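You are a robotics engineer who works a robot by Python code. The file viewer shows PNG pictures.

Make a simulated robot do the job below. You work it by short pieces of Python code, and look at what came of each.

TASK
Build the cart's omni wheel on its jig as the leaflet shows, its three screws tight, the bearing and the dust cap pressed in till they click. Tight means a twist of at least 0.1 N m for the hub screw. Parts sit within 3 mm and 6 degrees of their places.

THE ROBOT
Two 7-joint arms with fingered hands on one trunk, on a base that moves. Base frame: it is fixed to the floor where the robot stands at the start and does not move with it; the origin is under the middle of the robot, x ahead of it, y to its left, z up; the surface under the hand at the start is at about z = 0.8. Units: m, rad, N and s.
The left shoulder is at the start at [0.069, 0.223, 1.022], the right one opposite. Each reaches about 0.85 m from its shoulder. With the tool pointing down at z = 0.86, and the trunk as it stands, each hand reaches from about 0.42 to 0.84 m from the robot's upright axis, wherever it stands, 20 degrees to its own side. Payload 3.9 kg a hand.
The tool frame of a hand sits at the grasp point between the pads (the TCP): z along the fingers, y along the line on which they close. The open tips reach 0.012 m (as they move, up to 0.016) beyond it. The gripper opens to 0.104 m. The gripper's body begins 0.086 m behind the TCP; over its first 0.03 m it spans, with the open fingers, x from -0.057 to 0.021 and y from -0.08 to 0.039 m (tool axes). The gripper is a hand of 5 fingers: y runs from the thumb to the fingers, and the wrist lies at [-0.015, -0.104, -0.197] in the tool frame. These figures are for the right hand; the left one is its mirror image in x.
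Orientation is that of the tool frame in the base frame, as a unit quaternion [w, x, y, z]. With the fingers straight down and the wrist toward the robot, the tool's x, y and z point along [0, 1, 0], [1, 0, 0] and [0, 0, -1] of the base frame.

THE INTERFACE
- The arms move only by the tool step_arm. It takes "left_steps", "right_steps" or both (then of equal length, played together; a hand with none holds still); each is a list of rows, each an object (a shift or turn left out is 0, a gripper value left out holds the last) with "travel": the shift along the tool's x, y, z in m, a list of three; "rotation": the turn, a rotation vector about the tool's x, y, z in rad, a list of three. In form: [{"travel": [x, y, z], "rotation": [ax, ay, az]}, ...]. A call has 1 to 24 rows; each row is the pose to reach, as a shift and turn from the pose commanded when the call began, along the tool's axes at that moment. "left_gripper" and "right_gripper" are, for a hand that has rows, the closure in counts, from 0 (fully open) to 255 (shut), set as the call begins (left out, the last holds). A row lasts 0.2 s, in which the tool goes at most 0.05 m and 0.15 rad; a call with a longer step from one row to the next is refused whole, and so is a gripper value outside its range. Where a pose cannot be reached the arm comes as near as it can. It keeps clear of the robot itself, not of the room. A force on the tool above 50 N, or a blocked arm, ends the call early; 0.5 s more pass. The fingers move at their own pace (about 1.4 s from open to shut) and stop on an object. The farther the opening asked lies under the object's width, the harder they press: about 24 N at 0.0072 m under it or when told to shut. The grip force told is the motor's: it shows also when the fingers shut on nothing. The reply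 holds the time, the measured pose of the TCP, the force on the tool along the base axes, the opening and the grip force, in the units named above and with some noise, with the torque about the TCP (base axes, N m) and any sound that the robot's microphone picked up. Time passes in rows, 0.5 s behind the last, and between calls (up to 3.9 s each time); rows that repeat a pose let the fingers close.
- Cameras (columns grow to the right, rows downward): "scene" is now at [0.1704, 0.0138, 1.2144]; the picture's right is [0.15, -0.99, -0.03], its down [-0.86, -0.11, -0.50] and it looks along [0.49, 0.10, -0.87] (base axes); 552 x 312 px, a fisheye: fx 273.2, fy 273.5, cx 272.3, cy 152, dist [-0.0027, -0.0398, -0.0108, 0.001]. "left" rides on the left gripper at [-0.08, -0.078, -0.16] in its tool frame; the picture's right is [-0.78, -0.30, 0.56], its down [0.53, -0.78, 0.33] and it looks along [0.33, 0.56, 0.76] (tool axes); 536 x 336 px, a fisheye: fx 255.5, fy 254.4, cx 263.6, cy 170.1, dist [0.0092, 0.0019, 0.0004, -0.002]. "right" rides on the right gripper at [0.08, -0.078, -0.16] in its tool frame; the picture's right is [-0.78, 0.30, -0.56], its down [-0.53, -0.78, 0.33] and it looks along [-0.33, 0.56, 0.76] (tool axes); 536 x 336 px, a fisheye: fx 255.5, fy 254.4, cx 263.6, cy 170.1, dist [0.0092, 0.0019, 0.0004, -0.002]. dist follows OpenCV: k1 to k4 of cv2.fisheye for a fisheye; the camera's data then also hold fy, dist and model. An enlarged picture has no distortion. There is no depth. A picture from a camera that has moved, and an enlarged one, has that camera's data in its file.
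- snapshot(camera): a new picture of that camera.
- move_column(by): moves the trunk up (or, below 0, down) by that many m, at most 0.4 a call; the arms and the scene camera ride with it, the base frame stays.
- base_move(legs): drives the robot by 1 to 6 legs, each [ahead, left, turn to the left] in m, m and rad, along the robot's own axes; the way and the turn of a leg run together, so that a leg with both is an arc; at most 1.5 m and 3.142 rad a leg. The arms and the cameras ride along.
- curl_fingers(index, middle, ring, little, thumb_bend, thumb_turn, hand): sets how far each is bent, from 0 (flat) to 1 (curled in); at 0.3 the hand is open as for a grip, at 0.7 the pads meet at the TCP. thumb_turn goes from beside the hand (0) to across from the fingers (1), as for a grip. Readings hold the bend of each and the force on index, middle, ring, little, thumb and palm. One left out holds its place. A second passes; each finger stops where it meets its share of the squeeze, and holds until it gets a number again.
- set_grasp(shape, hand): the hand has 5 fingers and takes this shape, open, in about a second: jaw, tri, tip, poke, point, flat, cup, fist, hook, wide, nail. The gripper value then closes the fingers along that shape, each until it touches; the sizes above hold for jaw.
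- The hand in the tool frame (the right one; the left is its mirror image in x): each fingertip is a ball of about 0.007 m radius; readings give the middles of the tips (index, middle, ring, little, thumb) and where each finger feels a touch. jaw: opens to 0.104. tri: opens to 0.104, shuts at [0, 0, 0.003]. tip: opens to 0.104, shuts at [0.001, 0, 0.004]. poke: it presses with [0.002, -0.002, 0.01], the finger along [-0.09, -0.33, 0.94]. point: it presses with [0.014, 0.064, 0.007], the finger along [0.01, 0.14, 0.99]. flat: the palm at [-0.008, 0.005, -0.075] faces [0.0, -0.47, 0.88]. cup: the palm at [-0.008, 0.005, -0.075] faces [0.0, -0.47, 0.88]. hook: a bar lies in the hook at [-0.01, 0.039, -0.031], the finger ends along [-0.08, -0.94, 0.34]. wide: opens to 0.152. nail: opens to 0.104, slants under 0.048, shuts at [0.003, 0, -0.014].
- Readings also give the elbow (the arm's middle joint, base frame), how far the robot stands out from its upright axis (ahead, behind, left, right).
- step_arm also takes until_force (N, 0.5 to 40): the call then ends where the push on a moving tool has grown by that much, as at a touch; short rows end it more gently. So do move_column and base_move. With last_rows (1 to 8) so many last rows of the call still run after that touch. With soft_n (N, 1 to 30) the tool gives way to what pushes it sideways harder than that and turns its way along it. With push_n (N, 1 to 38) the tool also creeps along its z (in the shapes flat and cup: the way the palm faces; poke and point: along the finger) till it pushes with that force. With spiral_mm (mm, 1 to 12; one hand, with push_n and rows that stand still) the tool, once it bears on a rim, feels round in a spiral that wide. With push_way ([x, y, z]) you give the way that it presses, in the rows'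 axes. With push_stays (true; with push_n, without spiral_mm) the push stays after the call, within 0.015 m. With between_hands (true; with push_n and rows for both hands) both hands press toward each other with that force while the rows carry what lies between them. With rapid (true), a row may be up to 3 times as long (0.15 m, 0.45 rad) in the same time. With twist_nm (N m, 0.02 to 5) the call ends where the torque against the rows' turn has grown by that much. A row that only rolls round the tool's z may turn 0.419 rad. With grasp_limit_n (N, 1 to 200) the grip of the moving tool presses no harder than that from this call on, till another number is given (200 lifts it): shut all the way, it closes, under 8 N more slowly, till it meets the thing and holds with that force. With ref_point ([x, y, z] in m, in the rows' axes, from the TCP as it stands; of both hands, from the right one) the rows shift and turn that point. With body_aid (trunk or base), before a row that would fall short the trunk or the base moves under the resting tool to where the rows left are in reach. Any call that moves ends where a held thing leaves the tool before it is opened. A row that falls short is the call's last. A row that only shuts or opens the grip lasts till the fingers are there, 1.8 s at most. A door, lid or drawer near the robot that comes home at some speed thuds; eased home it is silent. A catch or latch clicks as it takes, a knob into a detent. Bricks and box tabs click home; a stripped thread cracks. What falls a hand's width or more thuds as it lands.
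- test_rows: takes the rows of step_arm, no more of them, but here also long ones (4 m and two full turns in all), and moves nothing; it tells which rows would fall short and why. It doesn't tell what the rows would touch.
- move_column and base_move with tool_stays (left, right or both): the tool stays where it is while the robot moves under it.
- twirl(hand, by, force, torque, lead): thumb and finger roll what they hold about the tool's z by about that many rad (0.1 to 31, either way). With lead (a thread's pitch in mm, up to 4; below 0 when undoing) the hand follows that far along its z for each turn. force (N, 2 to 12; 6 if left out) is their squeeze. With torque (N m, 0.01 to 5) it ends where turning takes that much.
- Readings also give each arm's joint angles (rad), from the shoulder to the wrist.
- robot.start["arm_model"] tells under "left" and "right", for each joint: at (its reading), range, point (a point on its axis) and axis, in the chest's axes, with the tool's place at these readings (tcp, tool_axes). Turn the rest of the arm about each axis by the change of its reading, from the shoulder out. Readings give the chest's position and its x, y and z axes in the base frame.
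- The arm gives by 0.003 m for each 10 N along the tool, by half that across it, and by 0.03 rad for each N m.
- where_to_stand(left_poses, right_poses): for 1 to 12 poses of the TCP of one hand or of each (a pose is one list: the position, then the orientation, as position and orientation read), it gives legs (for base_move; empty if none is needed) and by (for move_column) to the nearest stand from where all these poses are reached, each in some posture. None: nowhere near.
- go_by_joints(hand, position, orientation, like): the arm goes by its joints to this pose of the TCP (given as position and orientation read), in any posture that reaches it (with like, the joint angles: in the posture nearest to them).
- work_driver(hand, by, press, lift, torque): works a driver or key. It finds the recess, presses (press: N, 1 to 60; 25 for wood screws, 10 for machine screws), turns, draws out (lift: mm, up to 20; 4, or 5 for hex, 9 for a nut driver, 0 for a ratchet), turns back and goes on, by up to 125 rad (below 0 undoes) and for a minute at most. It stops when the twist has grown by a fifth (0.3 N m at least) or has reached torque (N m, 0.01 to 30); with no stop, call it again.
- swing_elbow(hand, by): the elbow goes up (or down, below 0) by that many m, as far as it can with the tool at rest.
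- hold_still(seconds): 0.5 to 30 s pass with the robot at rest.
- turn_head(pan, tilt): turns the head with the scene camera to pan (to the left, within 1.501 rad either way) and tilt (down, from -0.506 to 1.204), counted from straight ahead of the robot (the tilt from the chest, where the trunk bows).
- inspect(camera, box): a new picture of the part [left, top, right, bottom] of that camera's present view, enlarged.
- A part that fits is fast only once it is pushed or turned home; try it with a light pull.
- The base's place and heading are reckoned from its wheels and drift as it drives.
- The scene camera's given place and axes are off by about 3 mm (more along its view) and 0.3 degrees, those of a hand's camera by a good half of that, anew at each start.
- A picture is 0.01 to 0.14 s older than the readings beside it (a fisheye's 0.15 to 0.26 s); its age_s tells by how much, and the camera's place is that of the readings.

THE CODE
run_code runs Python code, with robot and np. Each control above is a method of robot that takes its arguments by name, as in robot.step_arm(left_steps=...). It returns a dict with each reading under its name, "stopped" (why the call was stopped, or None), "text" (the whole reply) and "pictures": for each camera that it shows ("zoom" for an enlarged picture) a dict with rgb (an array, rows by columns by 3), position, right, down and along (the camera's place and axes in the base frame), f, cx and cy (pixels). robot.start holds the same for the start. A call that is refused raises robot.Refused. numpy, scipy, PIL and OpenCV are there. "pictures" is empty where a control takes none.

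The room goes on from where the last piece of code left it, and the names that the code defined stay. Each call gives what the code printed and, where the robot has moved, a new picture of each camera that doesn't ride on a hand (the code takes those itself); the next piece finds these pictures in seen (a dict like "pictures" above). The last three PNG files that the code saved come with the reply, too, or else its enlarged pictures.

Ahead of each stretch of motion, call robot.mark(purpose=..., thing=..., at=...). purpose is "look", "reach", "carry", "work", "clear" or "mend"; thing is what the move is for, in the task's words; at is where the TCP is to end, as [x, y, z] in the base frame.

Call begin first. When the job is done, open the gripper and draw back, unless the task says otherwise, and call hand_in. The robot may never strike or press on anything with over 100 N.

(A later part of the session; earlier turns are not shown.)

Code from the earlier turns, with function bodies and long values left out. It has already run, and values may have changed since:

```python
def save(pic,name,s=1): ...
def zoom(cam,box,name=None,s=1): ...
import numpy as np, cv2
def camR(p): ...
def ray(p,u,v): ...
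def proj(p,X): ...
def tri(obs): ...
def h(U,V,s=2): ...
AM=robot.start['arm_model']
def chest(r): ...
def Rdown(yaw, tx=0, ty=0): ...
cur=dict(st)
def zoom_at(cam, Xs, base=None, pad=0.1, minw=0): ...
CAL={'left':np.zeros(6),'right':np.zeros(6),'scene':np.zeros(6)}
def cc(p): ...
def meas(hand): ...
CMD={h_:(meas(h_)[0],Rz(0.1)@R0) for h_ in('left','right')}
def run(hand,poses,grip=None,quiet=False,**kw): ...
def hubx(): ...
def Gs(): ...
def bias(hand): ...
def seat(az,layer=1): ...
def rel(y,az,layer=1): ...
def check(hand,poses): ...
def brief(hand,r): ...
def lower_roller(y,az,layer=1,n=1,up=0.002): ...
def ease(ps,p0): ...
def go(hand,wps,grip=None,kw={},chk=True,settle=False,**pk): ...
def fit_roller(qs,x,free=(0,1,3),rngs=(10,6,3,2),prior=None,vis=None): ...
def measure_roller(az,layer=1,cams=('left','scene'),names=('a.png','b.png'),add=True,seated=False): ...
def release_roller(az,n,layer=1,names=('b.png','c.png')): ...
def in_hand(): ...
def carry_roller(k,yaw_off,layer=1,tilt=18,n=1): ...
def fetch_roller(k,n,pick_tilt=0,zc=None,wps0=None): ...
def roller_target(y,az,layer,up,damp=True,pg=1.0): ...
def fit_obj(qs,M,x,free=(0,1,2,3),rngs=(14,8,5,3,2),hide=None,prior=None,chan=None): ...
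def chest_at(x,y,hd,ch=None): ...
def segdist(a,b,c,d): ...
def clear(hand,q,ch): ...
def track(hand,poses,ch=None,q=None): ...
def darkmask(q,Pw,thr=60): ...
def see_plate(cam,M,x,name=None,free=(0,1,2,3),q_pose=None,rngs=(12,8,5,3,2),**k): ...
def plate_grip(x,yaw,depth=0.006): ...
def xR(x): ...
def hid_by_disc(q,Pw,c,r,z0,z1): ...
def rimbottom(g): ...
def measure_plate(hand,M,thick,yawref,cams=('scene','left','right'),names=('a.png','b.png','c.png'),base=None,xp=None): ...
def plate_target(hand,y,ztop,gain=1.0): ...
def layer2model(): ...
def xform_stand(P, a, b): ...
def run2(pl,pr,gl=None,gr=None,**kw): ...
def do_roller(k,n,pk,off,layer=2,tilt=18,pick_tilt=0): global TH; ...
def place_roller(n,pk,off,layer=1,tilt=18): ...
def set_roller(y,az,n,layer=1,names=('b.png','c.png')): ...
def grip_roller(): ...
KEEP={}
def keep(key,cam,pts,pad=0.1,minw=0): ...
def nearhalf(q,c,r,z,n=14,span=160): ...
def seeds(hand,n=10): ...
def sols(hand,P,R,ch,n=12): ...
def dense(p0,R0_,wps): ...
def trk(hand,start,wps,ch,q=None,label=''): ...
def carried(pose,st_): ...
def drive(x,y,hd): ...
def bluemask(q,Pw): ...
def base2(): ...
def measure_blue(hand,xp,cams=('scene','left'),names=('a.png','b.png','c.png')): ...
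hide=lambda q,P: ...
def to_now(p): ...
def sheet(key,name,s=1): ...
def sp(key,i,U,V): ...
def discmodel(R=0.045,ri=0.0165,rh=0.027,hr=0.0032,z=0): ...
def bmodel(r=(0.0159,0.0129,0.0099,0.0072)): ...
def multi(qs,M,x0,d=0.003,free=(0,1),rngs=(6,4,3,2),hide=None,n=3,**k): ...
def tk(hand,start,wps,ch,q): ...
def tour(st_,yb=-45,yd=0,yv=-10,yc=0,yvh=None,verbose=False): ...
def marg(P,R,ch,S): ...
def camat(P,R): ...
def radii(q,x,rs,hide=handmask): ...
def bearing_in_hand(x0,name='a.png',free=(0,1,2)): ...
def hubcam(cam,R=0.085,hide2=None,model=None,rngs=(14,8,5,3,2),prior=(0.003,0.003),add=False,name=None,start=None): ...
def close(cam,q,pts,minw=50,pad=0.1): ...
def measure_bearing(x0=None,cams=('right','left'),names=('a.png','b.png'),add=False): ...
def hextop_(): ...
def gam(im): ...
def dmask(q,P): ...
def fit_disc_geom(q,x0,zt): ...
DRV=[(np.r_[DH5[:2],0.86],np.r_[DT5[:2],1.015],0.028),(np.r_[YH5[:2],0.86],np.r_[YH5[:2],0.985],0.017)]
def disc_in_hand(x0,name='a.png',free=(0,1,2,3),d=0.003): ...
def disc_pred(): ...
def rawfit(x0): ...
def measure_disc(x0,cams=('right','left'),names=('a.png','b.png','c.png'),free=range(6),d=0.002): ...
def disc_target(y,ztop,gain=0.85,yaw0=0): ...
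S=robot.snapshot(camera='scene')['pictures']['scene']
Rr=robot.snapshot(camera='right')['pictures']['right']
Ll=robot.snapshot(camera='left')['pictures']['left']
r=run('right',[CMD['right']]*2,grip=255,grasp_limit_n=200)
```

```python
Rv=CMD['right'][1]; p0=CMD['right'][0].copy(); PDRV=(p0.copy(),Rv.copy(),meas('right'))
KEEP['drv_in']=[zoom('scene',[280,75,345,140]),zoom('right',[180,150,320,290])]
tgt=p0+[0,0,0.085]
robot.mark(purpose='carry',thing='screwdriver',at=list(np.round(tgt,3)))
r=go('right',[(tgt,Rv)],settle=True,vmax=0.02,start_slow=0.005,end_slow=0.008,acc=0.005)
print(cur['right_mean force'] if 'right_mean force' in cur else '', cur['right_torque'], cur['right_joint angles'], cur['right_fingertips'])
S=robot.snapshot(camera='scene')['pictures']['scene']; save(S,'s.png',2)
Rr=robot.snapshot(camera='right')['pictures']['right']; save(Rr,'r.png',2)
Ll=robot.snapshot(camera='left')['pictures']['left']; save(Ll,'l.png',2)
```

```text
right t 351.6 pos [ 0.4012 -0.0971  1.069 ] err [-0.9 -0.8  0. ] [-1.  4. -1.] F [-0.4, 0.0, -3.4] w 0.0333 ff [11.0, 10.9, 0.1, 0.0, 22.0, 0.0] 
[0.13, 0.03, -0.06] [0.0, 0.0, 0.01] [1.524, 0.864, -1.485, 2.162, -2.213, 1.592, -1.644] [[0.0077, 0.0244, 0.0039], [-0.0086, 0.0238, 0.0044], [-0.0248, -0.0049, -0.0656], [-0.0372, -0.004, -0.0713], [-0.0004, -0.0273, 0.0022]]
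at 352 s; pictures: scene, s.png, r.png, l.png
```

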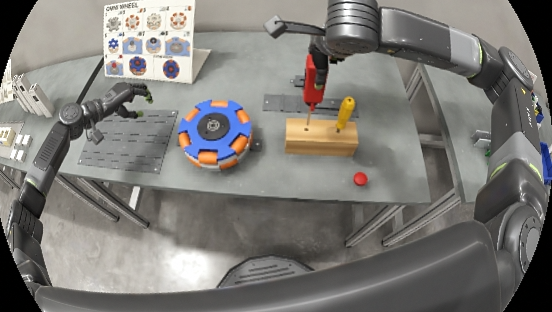

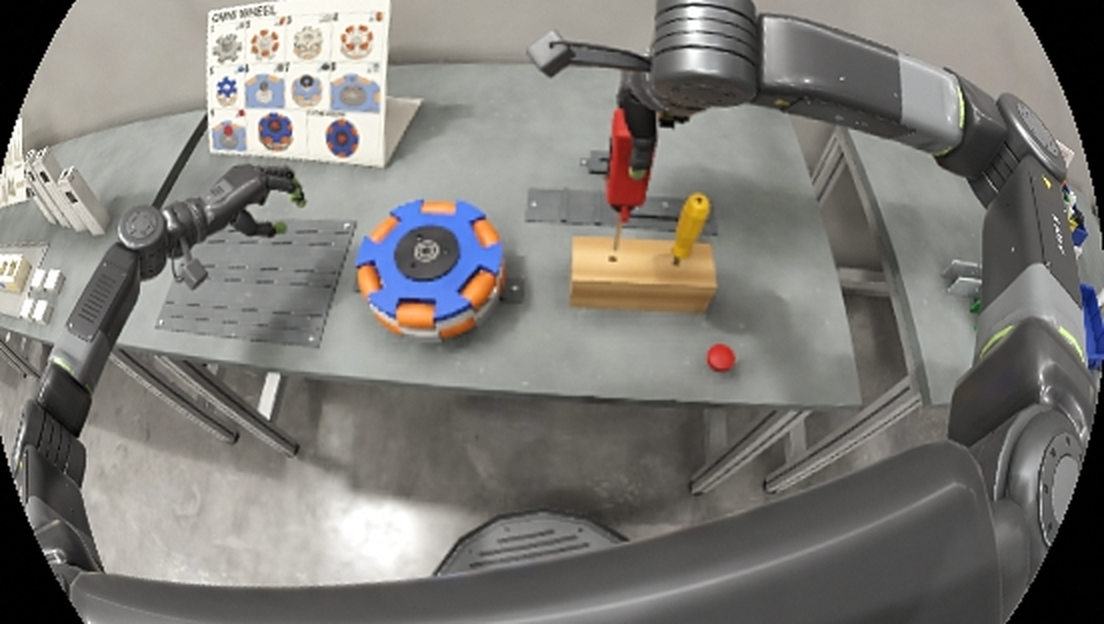

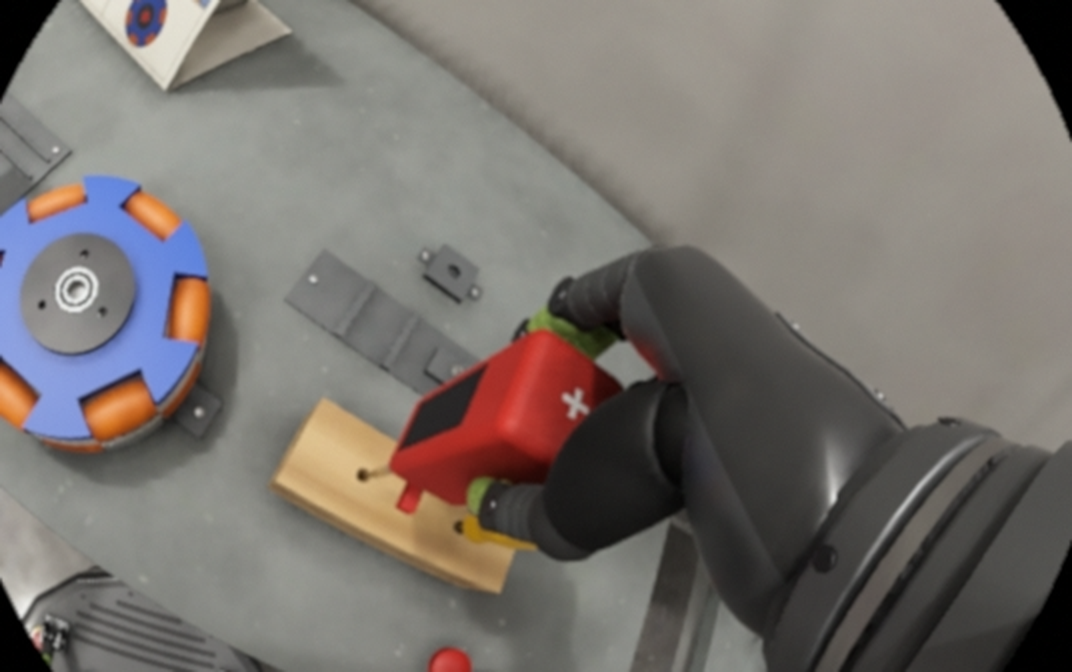

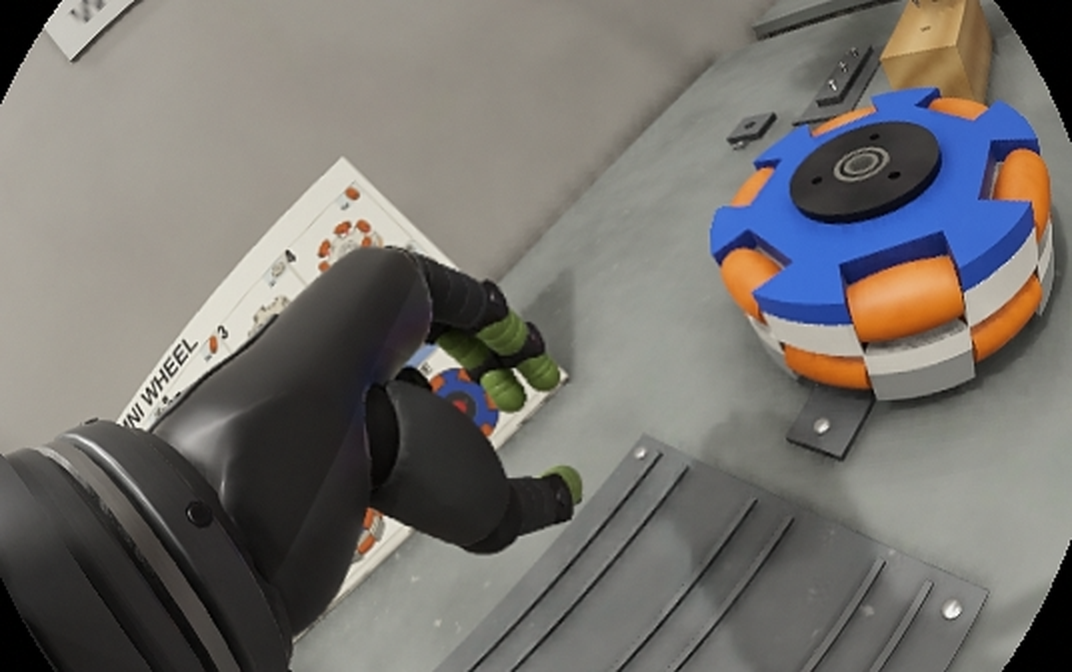

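```python
zs=zoom('scene',[286,96,334,144]); zs['cam']='scene'; save(zs,'a.png',2)
zr=zoom('right',[168,212,220,264]); zr['cam']='right'; save(zr,'b.png',2)
print(zs['rgb'].shape,zr['rgb'].shape, zs['f'],zr['f'])
print(CAL)
```

```text
(552, 552, 3) (536, 536, 3) 2059.2 1999.5
{'left': array([-0.0031,  0.0011, -0.0025, -0.0001,  0.0002, -0.0012]), 'right': array([ 0.0017,  0.    ,  0.0028,  0.0011,  0.0015, -0.0014]), 'scene': array([ 0.0056, -0.0018, -0.0041, -0.0014, -0.0026,  0.0032])}
at 352 s; pictures: a.png, b.png
```

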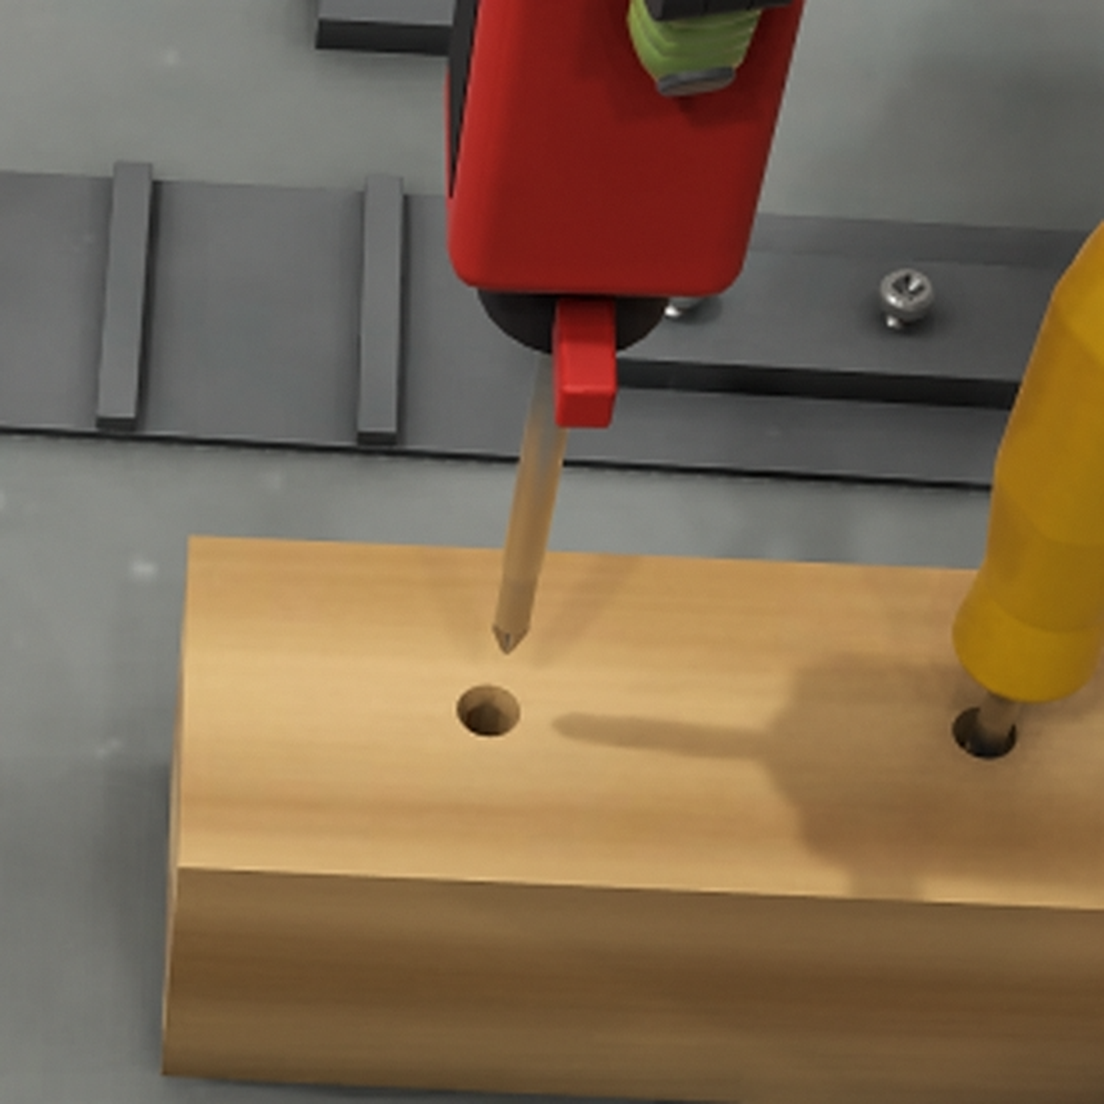

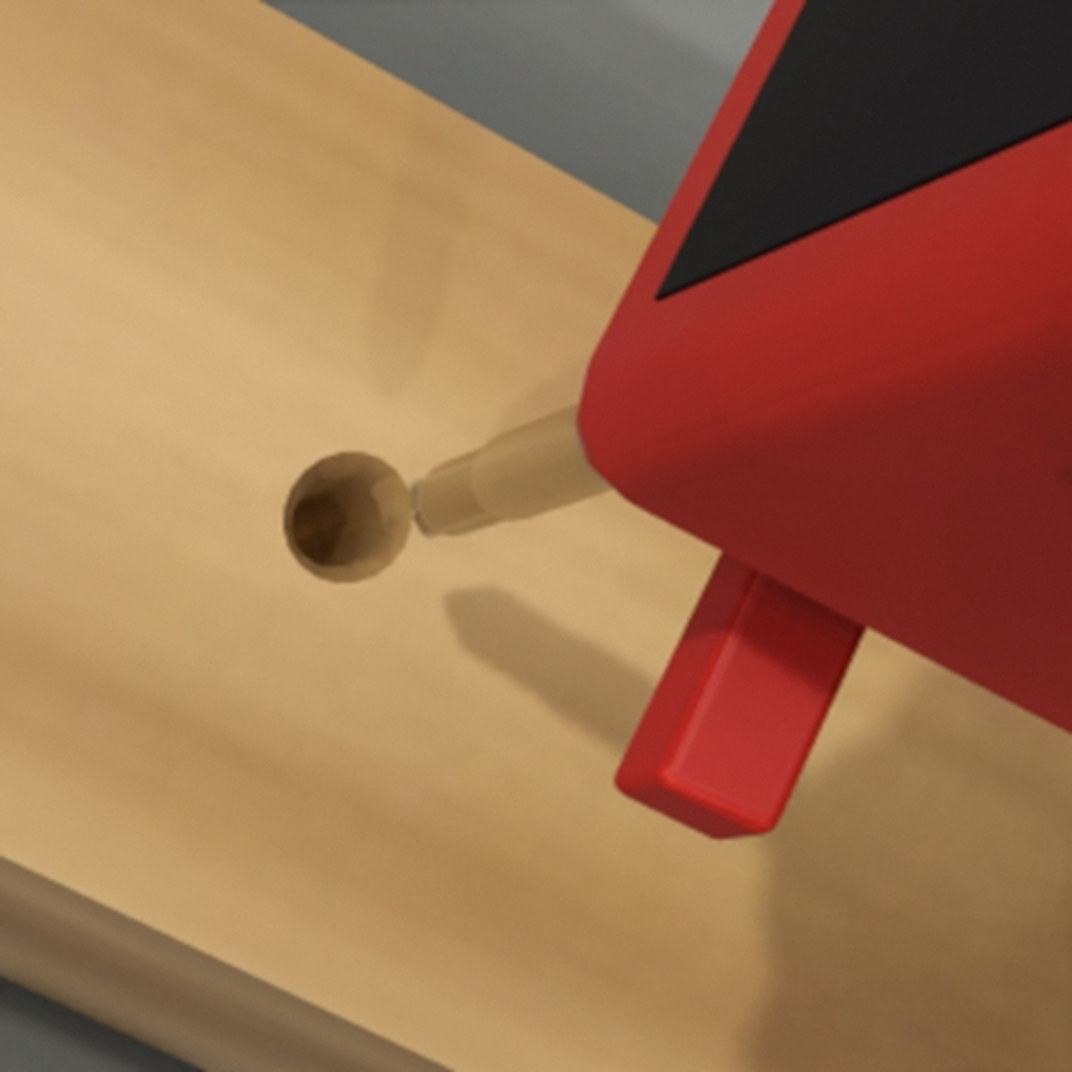

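```python
qs_,qr_=cc(zs),cc(zr)
H_,e=tri([(qs_,*h(488,711)),(qr_,*h(347,517))]); print('hole',H_,e)
T_,e=tri([(qs_,*h(507,654)),(qr_,*h(419,512))]); print('tip',T_,e)
p,R=meas('right'); print('tip in tool',R.T@(T_-p), 'rel hole',(T_-H_)*1000)
# top cross
zt=zoom('right',[262,176,314,228]); zt['cam']='right'; save(zt,'b.png',2)
print(qs_['position'],qr_['position'])
# higher mags
zs2=zoom('scene',[298,114,318,134]); zs2['cam']='scene'; save(zs2,'a.png',2)
```

```text
hole [ 0.403  -0.094   0.8716] [np.float64(0.020631319541878888), np.float64(0.02063131954187091)]
tip [ 0.4015 -0.0949  0.8901] [np.float64(0.05686004274362489), np.float64(0.05686004274362309)]
tip in tool [0.0025 0.0007 0.1789] rel hole [-1.4893 -0.9364 18.5207]
[0.006  0.0417 1.4522] [ 0.3341 -0.007   1.2303]
at 352 s; pictures: b.png, a.png
```

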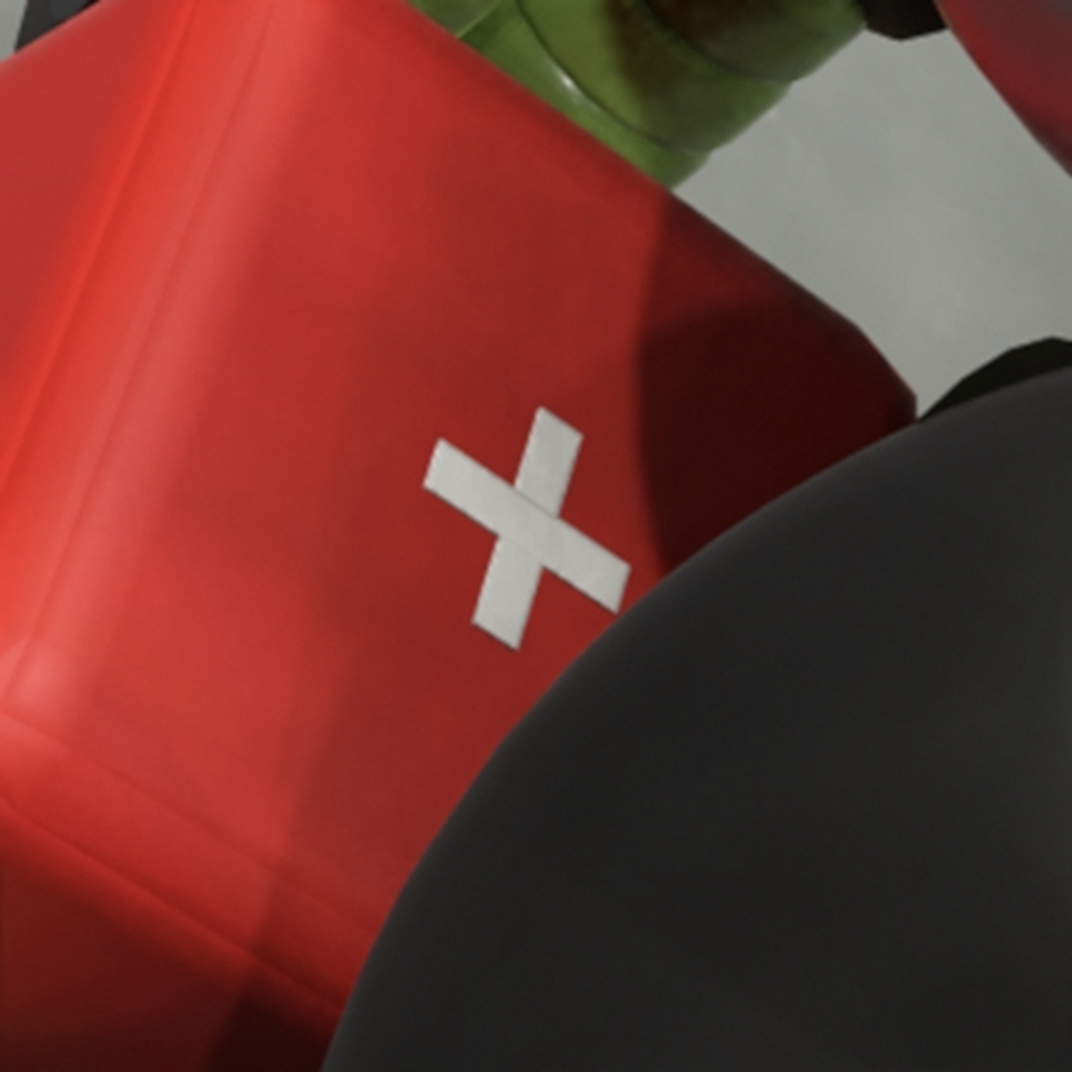

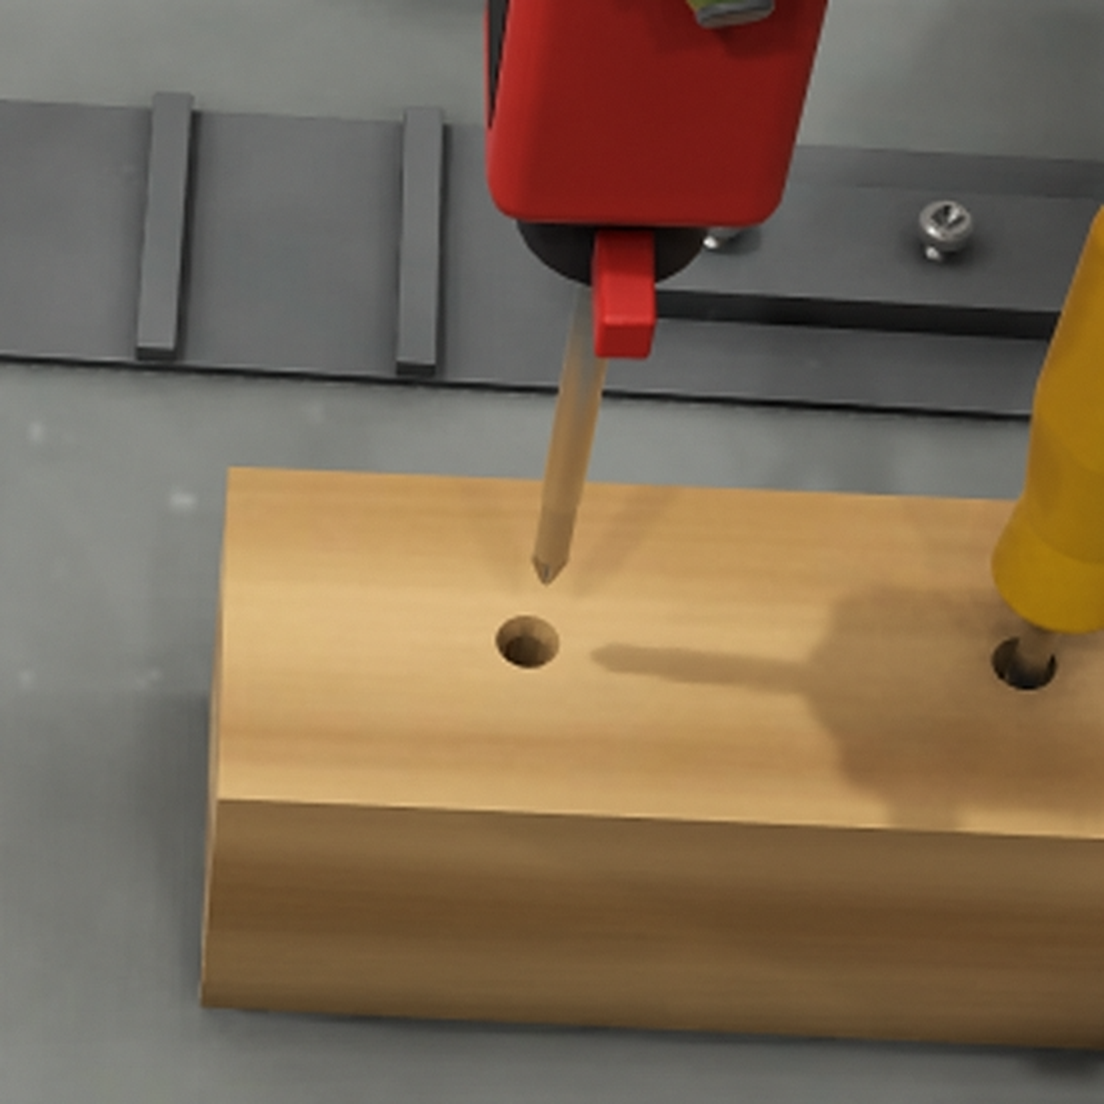

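```python
d=ray(cc(zt),*h(528,528)); o=cc(zt)['position']; dl=R.T@d; ol=R.T@(o-p); X=ol+dl*(-0.042-ol[2])/dl[2]; print('top',X)
TIP=np.array([0.0025,0.0005,0.179]); TOP=X
SCR=np.array([[0.5385,-0.163,0.820],[0.530,-0.207,0.820],[0.5218,-0.251,0.820]])
zl=zoom_at('left',SCR,minw=45); save(zl,'a.png',2)
zr2=zoom_at('right',SCR[:1],minw=45); save(zr2,'b.png',2)
zs3=zoom_at('scene',SCR,minw=46); save(zs3,'c.png',2)
for z_ in (zl,zr2,zs3): print(z_['cam'],(proj(cc(z_),SCR)+0.5)*2-0.5, z_['f'])
print(KEEP.keys())
```

```text
top [ 0.0034 -0.0025 -0.042 ]
left [[336.5462 764.7905]
 [479.5827 592.1668]
 [615.069  427.0213]] 1409.2
right [[ 535.0401  520.4421]
 [ 827.6278  720.4906]
 [1104.604   907.3909]] 1999.5
scene [[339.7023 584.3268]
 [564.6127 598.003 ]
 [790.084  610.5867]] 2059.2
dict_keys(['cap', 'driver', 'screws', 'disc', 'bearing', 'drv_in'])
at 352 s; pictures: a.png, b.png, c.png
```

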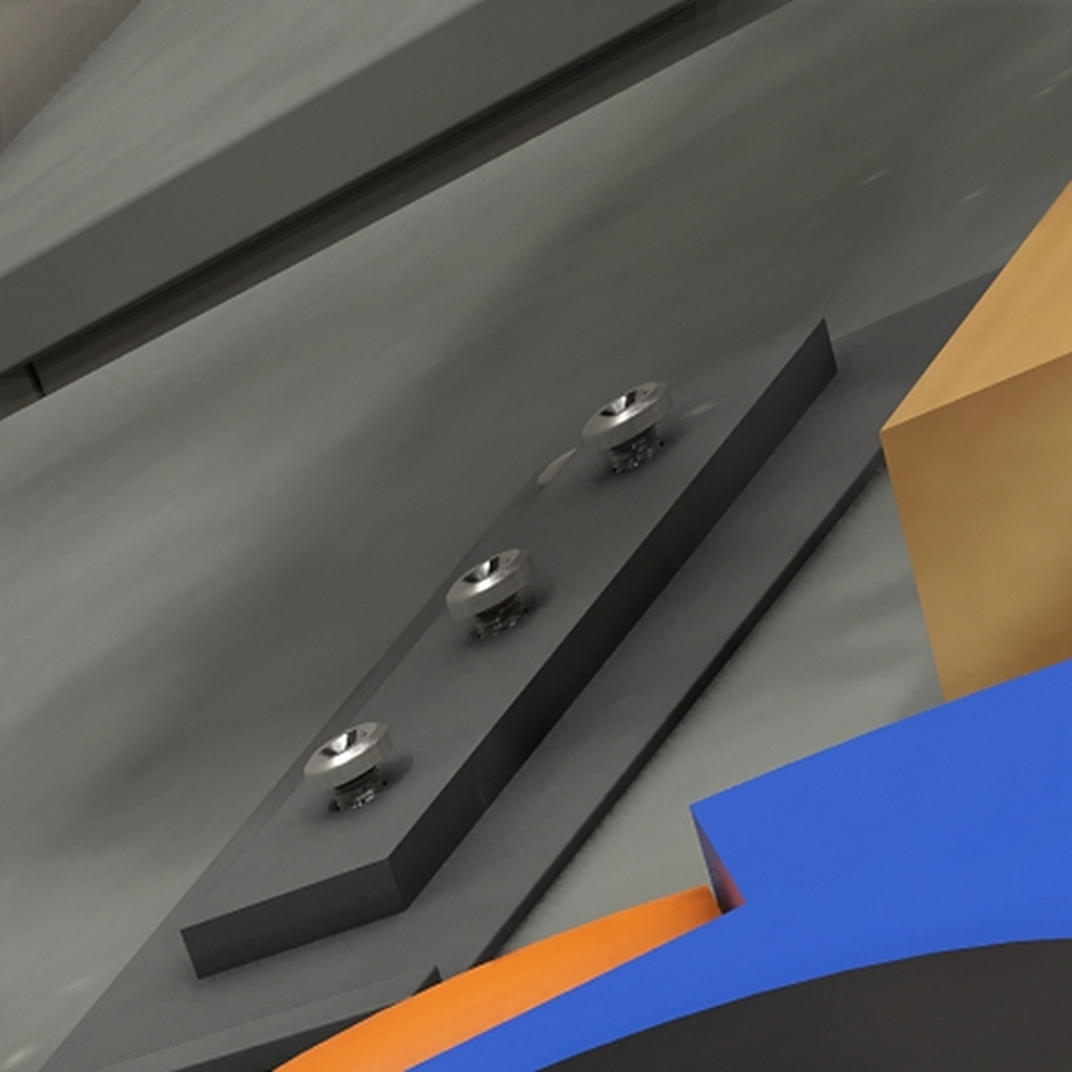

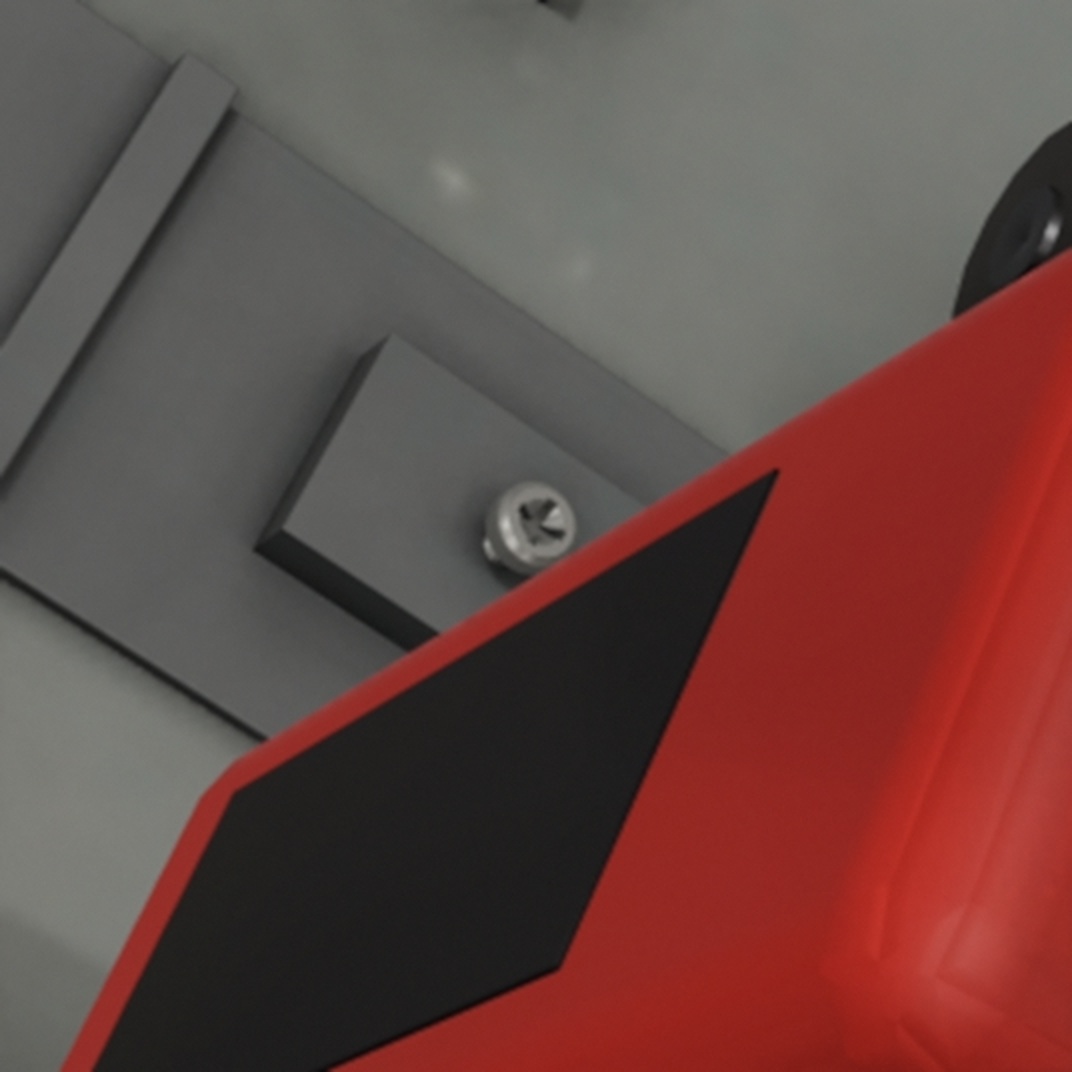

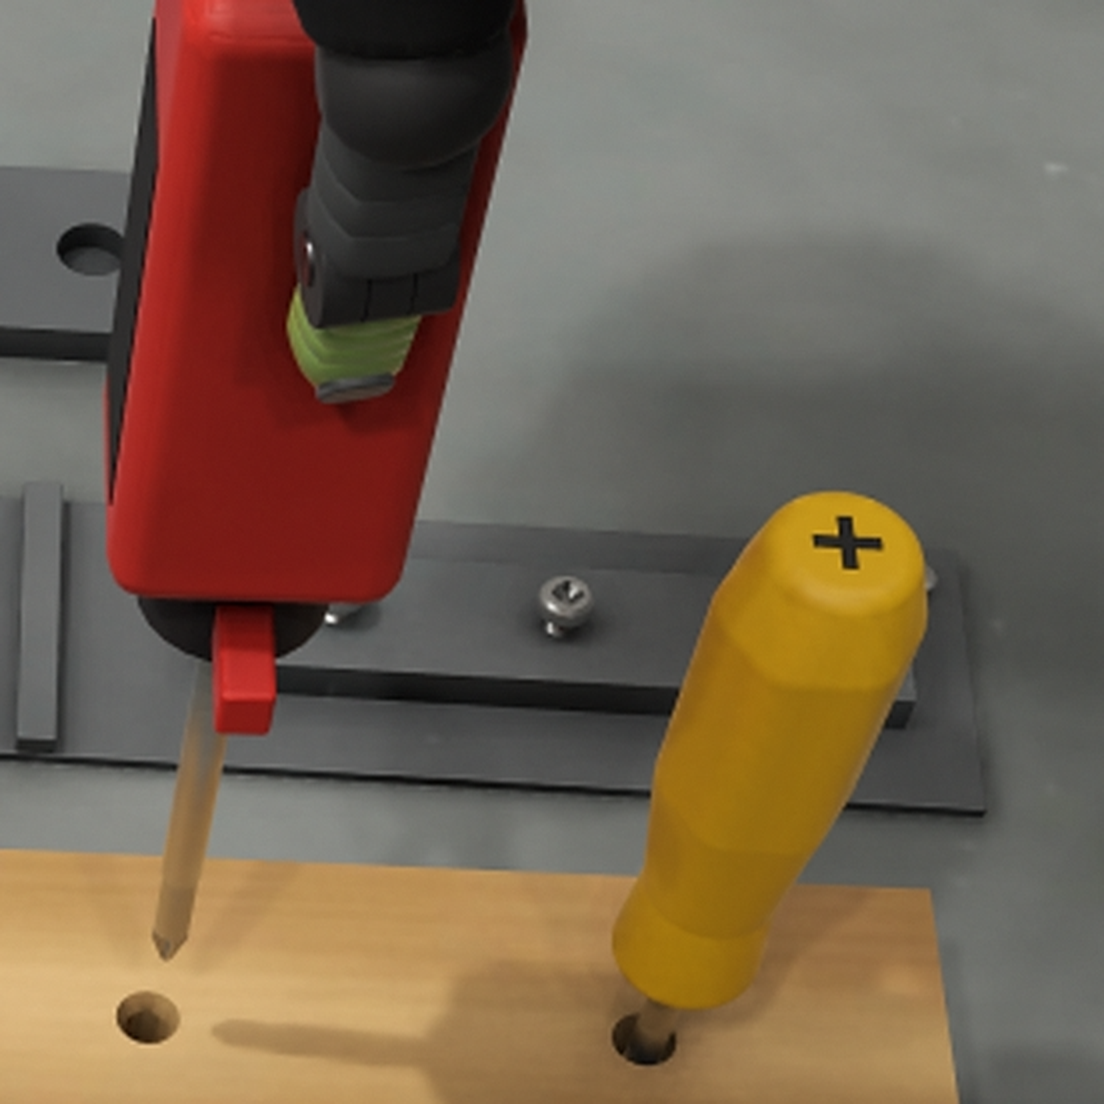

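```python
ql=hubcam('left'); zl2=dict(zl)
print('left cam pos',ql['position'], cc(zl)['position'])
def lcorr(z,q):
    dR,p0_,p1_=q['_corr']; z2=cc(z); Rc=camR(z2)@dR
    z2['right'],z2['down'],z2['along']=Rc; z2['position']=p1_; return z2
zl2=lcorr(zl,ql)
for zz in (cc(zl),zl2):
    print(tri([(zz,*h(342,741)),(cc(zr2),*h(541,520))]), tri([(zz,*h(484,570)),(cc(zs3),*h(568,594))]))
```

```text
left hub fit 156 178 0.07 shift mm [-1.43 -0.13  1.28] rot mrad [ 0.3 -2.2 -0.3]
left cam pos [0.3457 0.3882 1.0234] [0.344  0.388  1.0245]
(array([ 0.5369, -0.1624,  0.8234]), [np.float64(0.22347712878207993), np.float64(0.22347712878220544)]) (array([ 0.5286, -0.2068,  0.823 ]), [np.float64(0.06947774262466418), np.float64(0.06947774262466153)])
(array([ 0.5383, -0.1631,  0.8216]), [np.float64(0.14713700307347527), np.float64(0.14713700307364963)]) (array([ 0.5301, -0.2075,  0.8212]), [np.float64(0.17800950463224097), np.float64(0.17800950463212828)])
at 352 s; pictures: 1263_zoom.png
```

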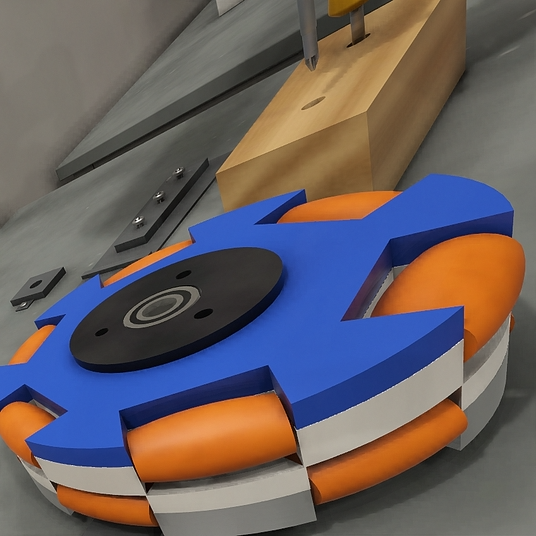

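```python
zl3=zoom('left',[435,0,483,48]); zl3['cam']='left'; save(zl3,'a.png',2)
print((proj(lcorr(zl3,ql),[T_,H_])+0.5)*2-0.5)
ch=chest(cur); x=hubx(); ZD=x[2]+0.0459+0.0059
HOLES=[x[:3]*[1,1,0]+[0.027*np.cos(np.radians(a)),0.027*np.sin(np.radians(a)),ZD] for a in (x[3]+120,x[3],x[3]+240)]
print(HOLES)
SCR=np.array([[0.5383,-0.1631,0.8214],[0.5301,-0.2073,0.8214],[0.5219,-0.2515,0.8214]])
DRV_ALL=list(DRV); DRV=DRV_ALL[1:]
def tcp_for(tip,R): return np.array(tip)-R@TIP
for ys,yh in ((-8,-8),(0,0),(0,10),(10,10),(10,20),(-8,10)):
    print(ys,yh); st0=CMD['right']; q=None
    for k in range(3):
        Rs_,Rh_=Rdown(ys),Rdown(yh)
        a=tcp_for(SCR[k]+[0,0,0.085],Rs_); b=tcp_for(SCR[k]+[0,0,0.003],Rs_)
        q=trk('right',st0,[(a,Rs_),(b,Rs_)],ch,q,'screw%d'%k)
        c_=tcp_for(HOLES[k]+[0,0,0.035],Rh_); d_=tcp_for(HOLES[k]+[0,0,0.0],Rh_)
        q=trk('right',(b,Rs_),[(a+[0,0,0.015],Rs_),(c_,Rh_),(d_,Rh_)],ch,q,'hole%d'%k); st0=(c_,Rh_)
print(AM['right']['range'])
```

```text
[[560.1785 309.2725]
 [560.6728 447.2309]]
[array([0.4131, 0.1642, 0.8863]), array([0.4591, 0.1556, 0.8863]), array([0.4287, 0.1201, 0.8863])]
-8 -8
   right screw0 maxerr 0.0000 minmarg 0.45 minclear 0.092 end [ 1.42  0.83 -1.52  1.62 -2.26  1.19 -2.  ] [ 0.22 -0.38  1.22]
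   right hole0 maxerr 0.0000 minmarg 0.28 minclear 0.111 end [ 1.56  0.04 -1.54  1.57 -2.23  1.7  -1.45] [ 0.3  -0.14  1.25]
   right screw1 maxerr 0.0000 minmarg 0.28 minclear 0.091 end [ 1.41  0.94 -1.52  1.65 -2.23  1.14 -2.07] [ 0.2  -0.41  1.22]
   right hole1 maxerr 0.0000 minmarg 0.37 minclear 0.111 end [ 1.56  0.05 -1.54  1.42 -2.23  1.61 -1.57] [ 0.3  -0.15  1.25]
   right screw2 maxerr 0.0000 minmarg 0.37 minclear 0.103 end [ 1.41  1.05 -1.53  1.66 -2.19  1.08 -2.15] [ 0.17 -0.43  1.23]
   right hole2 maxerr 0.0000 minmarg 0.31 minclear 0.121 end [ 1.56  0.17 -1.54  1.65 -2.22  1.67 -1.48] [ 0.3  -0.18  1.25]
0 0
   right screw0 maxerr 0.0000 minmarg 0.45 minclear 0.093 end [ 1.41  0.86 -1.51  1.61 -2.2   1.1  -2.17] [ 0.22 -0.39  1.22]
   right hole0 maxerr 0.0000 minmarg 0.36 minclear 0.112 end [ 1.56  0.09 -1.54  1.61 -2.23  1.61 -1.56] [ 0.3  -0.16  1.25]
   right screw1 maxerr 0.0000 minmarg 0.37 minclear 0.093 end [ 1.41  0.97 -1.52  1.63 -2.16  1.05 -2.24] [ 0.19 -0.42  1.23]
   right hole1 maxerr 0.0000 minmarg 0.45 minclear 0.113 end [ 1.56  0.1  -1.55  1.47 -2.22  1.52 -1.68] [ 0.3  -0.16  1.26]
   right screw2 maxerr 0.0000 minmarg 0.46 minclear 0.106 end [ 1.41  1.07 -1.52  1.64 -2.11  0.99 -2.33] [ 0.17 -0.44  1.23]
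   right hole2 maxerr 0.0000 minmarg 0.40 minclear 0.123 end [ 1.57  0.22 -1.55  1.69 -2.22  1.58 -1.6 ] [ 0.3  -0.2   1.26]
0 10
   right screw0 maxerr 0.0000 minmarg 0.45 minclear 0.093 end [ 1.41  0.86 -1.51  1.61 -2.2   1.1  -2.17] [ 0.22 -0.39  1.22]
   right hole0 maxerr 0.0000 minmarg 0.47 minclear 0.112 end [ 1.56  0.14 -1.54  1.65 -2.22  1.51 -1.71] [ 0.3  -0.17  1.25]
   right screw1 maxerr 0.0000 minmarg 0.47 minclear 0.093 end [ 1.41  0.97 -1.51  1.63 -2.16  1.05 -2.24] [ 0.19 -0.42  1.22]
   right hole1 maxerr 0.0000 minmarg 0.55 minclear 0.113 end [ 1.56  0.15 -1.54  1.51 -2.21  1.41 -1.84] [ 0.3  -0.18  1.25]
   right screw2 maxerr 0.0000 minmarg 0.55 minclear 0.106 end [ 1.4   1.07 -1.52  1.64 -2.11  0.99 -2.33] [ 0.17 -0.44  1.23]
   right hole2 maxerr 0.0000 minmarg 0.51 minclear 0.123 end [ 1.56  0.27 -1.54  1.72 -2.21  1.47 -1.76] [ 0.3  -0.22  1.25]
10 10
   right screw0 maxerr 0.0000 minmarg 0.45 minclear 0.096 end [ 1.4   0.89 -1.5   1.58 -2.1   1.   -2.4 ] [ 0.21 -0.4   1.22]
   right hole0 maxerr 0.0000 minmarg 0.48 minclear 0.115 end [ 1.56  0.14 -1.55  1.65 -2.22  1.5  -1.71] [ 0.3  -0.17  1.26]
   right screw1 maxerr 0.0000 minmarg 0.47 minclear 0.097 end [ 1.4   0.99 -1.51  1.6  -2.04  0.95 -2.49] [ 0.19 -0.42  1.23]
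   right hole1 maxerr 0.0000 minmarg 0.46 minclear 0.116 end [ 1.57  0.15 -1.55  1.51 -2.2   1.41 -1.83] [ 0.3  -0.18  1.26]
   right screw2 maxerr 0.0000 minmarg 0.37 minclear 0.110 end [ 1.41  1.09 -1.52  1.6  -1.97  0.9  -2.59] [ 0.16 -0.44  1.23]
   right hole2 maxerr 0.0000 minmarg 0.36 minclear 0.127 end [ 1.57  0.27 -1.55  1.72 -2.2   1.46 -1.75] [ 0.3  -0.22  1.26]
10 20
   right screw0 maxerr 0.0000 minmarg 0.45 minclear 0.096 end [ 1.4   0.89 -1.5   1.58 -2.1   1.   -2.4 ] [ 0.21 -0.4   1.22]
   right hole0 maxerr 0.0000 minmarg 0.55 minclear 0.115 end [ 1.56  0.19 -1.54  1.67 -2.2   1.39 -1.88] [ 0.3  -0.19  1.25]
   right screw1 maxerr 0.0000 minmarg 0.47 minclear 0.097 end [ 1.4   0.99 -1.51  1.6  -2.04  0.95 -2.49] [ 0.19 -0.42  1.23]
   right hole1 maxerr 0.0000 minmarg 0.46 minclear 0.116 end [ 1.56  0.2  -1.54  1.52 -2.16  1.3  -2.01] [ 0.3  -0.19  1.25]
   right screw2 maxerr 0.0000 minmarg 0.37 minclear 0.110 end [ 1.4   1.08 -1.51  1.6  -1.98  0.91 -2.59] [ 0.16 -0.44  1.23]
   right hole2 maxerr 0.0000 minmarg 0.36 minclear 0.127 end [ 1.56  0.32 -1.54  1.73 -2.18  1.35 -1.93] [ 0.29 -0.23  1.25]
-8 10
   right screw0 maxerr 0.0000 minmarg 0.45 minclear 0.092 end [ 1.42  0.83 -1.52  1.62 -2.26  1.19 -2.  ] [ 0.22 -0.38  1.22]
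   right hole0 maxerr 0.0000 minmarg 0.46 minclear 0.111 end [ 1.55  0.14 -1.53  1.65 -2.23  1.51 -1.72] [ 0.3  -0.17  1.25]
   right screw1 maxerr 0.0000 minmarg 0.46 minclear 0.091 end [ 1.41  0.94 -1.52  1.65 -2.23  1.14 -2.07] [ 0.2  -0.41  1.22]
   right hole1 maxerr 0.0000 minmarg 0.54 minclear 0.111 end [ 1.55  0.15 -1.53  1.51 -2.21  1.42 -1.84] [ 0.3  -0.18  1.25]
   right screw2 maxerr 0.0000 minmarg 0.54 minclear 0.103 end [ 1.41  1.05 -1.52  1.66 -2.19  1.08 -2.15] [ 0.17 -0.43  1.23]
   right hole2 maxerr 0.0000 minmarg 0.50 minclear 0.121 end [ 1.55  0.27 -1.53  1.72 -2.22  1.47 -1.77] [ 0.3  -0.22  1.25]
[[-1.15192, 2.96706], [-0.40143, 2.56563], [-2.56563, 2.56563], [0.03491, 2.51327], [-2.86234, 2.86234], [-2.00713, 2.00713], [-3.00197, 3.00197]]
at 352 s; pictures: a.png
```

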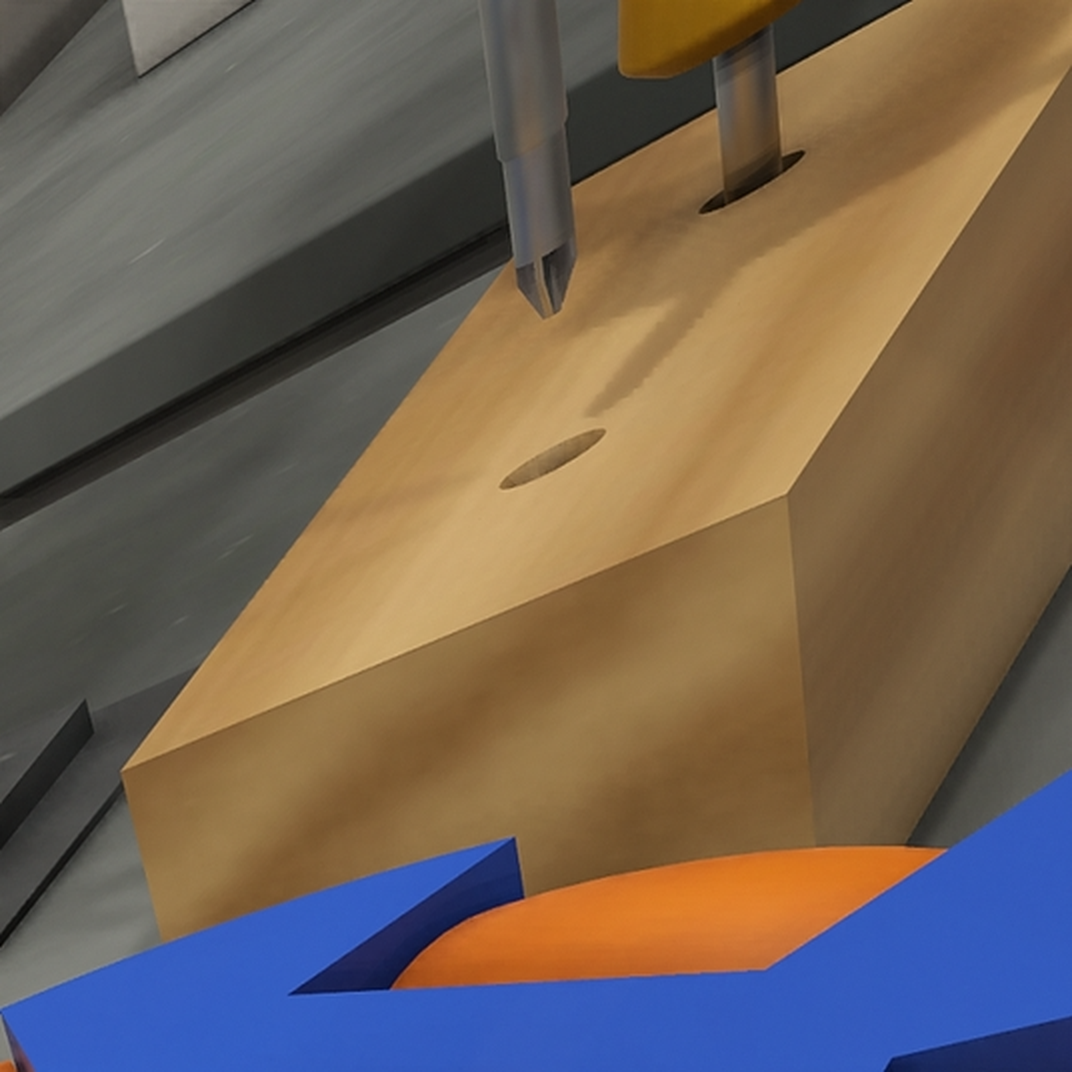

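```python
ql3=lcorr(zl3,ql)
H_,e=tri([(qs_,*h(488,711)),(qr_,*h(347,517)),(ql3,*h(553,459))]); print('hole',H_,np.round(e,2))
T_,e=tri([(qs_,*h(507,654)),(qr_,*h(419,512)),(ql3,*h(550,316))]); print('tip',T_,np.round(e,2))
p,R=meas('right'); TIP=R.T@(T_-p); print('tip in tool',TIP,'rel hole',(T_-H_)*1000)
DH5=H_.copy()
axd=(TIP-TOP)/np.linalg.norm(TIP-TOP); print('axis in tool',axd)
REFZ=[zoom('right',[168,212,220,264]),zt]
Rs_=Rdown(0)
a=tcp_for(SCR[0]+[0,0,0.072],Rs_); b=tcp_for(SCR[0]+[0,0,0.012],Rs_)
robot.mark(purpose='reach',thing='first screw',at=list(np.round(b,3)))
r=go('right',[(a,Rs_,0.04),(b,Rs_)],settle=True,vmax=0.035,start_slow=0.01,end_slow=0.008,acc=0.01)
def tipnow(): p,R=meas('right'); return p+R@TIP
print('tip',tipnow(),(tipnow()-SCR[0])*1000)
def three(pts,minw=46,cams=('left','right','scene')):
    out={}
    for c_ in cams:
        z=zoom_at(c_,pts,minw=minw); out[c_]=lcorr(z,ql) if c_=='left' else cc(z)
        save(z,c_[0]+'.png',2); print(c_,np.round((proj(out[c_],pts)+0.5)*2-0.5,0).tolist())
    return out
Z=three(np.array([tipnow(),SCR[0]]))
```

```text
hole [ 0.4036 -0.0942  0.8704] [0.14 0.4  0.28]
tip [ 0.402  -0.095   0.8897] [0.2  0.4  0.58]
tip in tool [0.0025 0.0012 0.1792] rel hole [-1.6371 -0.7843 19.3288]
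axis in tool [-0.004   0.0168  0.9999]
right t 354.6 pos [ 0.5356 -0.1648  1.0122] err [-1.5  0.8 -0.4] [-1. -1. -0.] F [-0.5, 0.1, -3.3] w 0.0325 ff [11.3, 12.0, 0.0, 0.0, 23.5, 0.1] 
tip [ 0.5371 -0.1626  0.833 ] [-1.2299  0.5196 11.5537]
left [[473.0, 541.0], [489.0, 616.0]]
right [[568.0, 493.0], [538.0, 499.0]]
scene [[556.0, 588.0], [549.0, 622.0]]
at 355 s; pictures: scene, l.png, r.png, s.png
```

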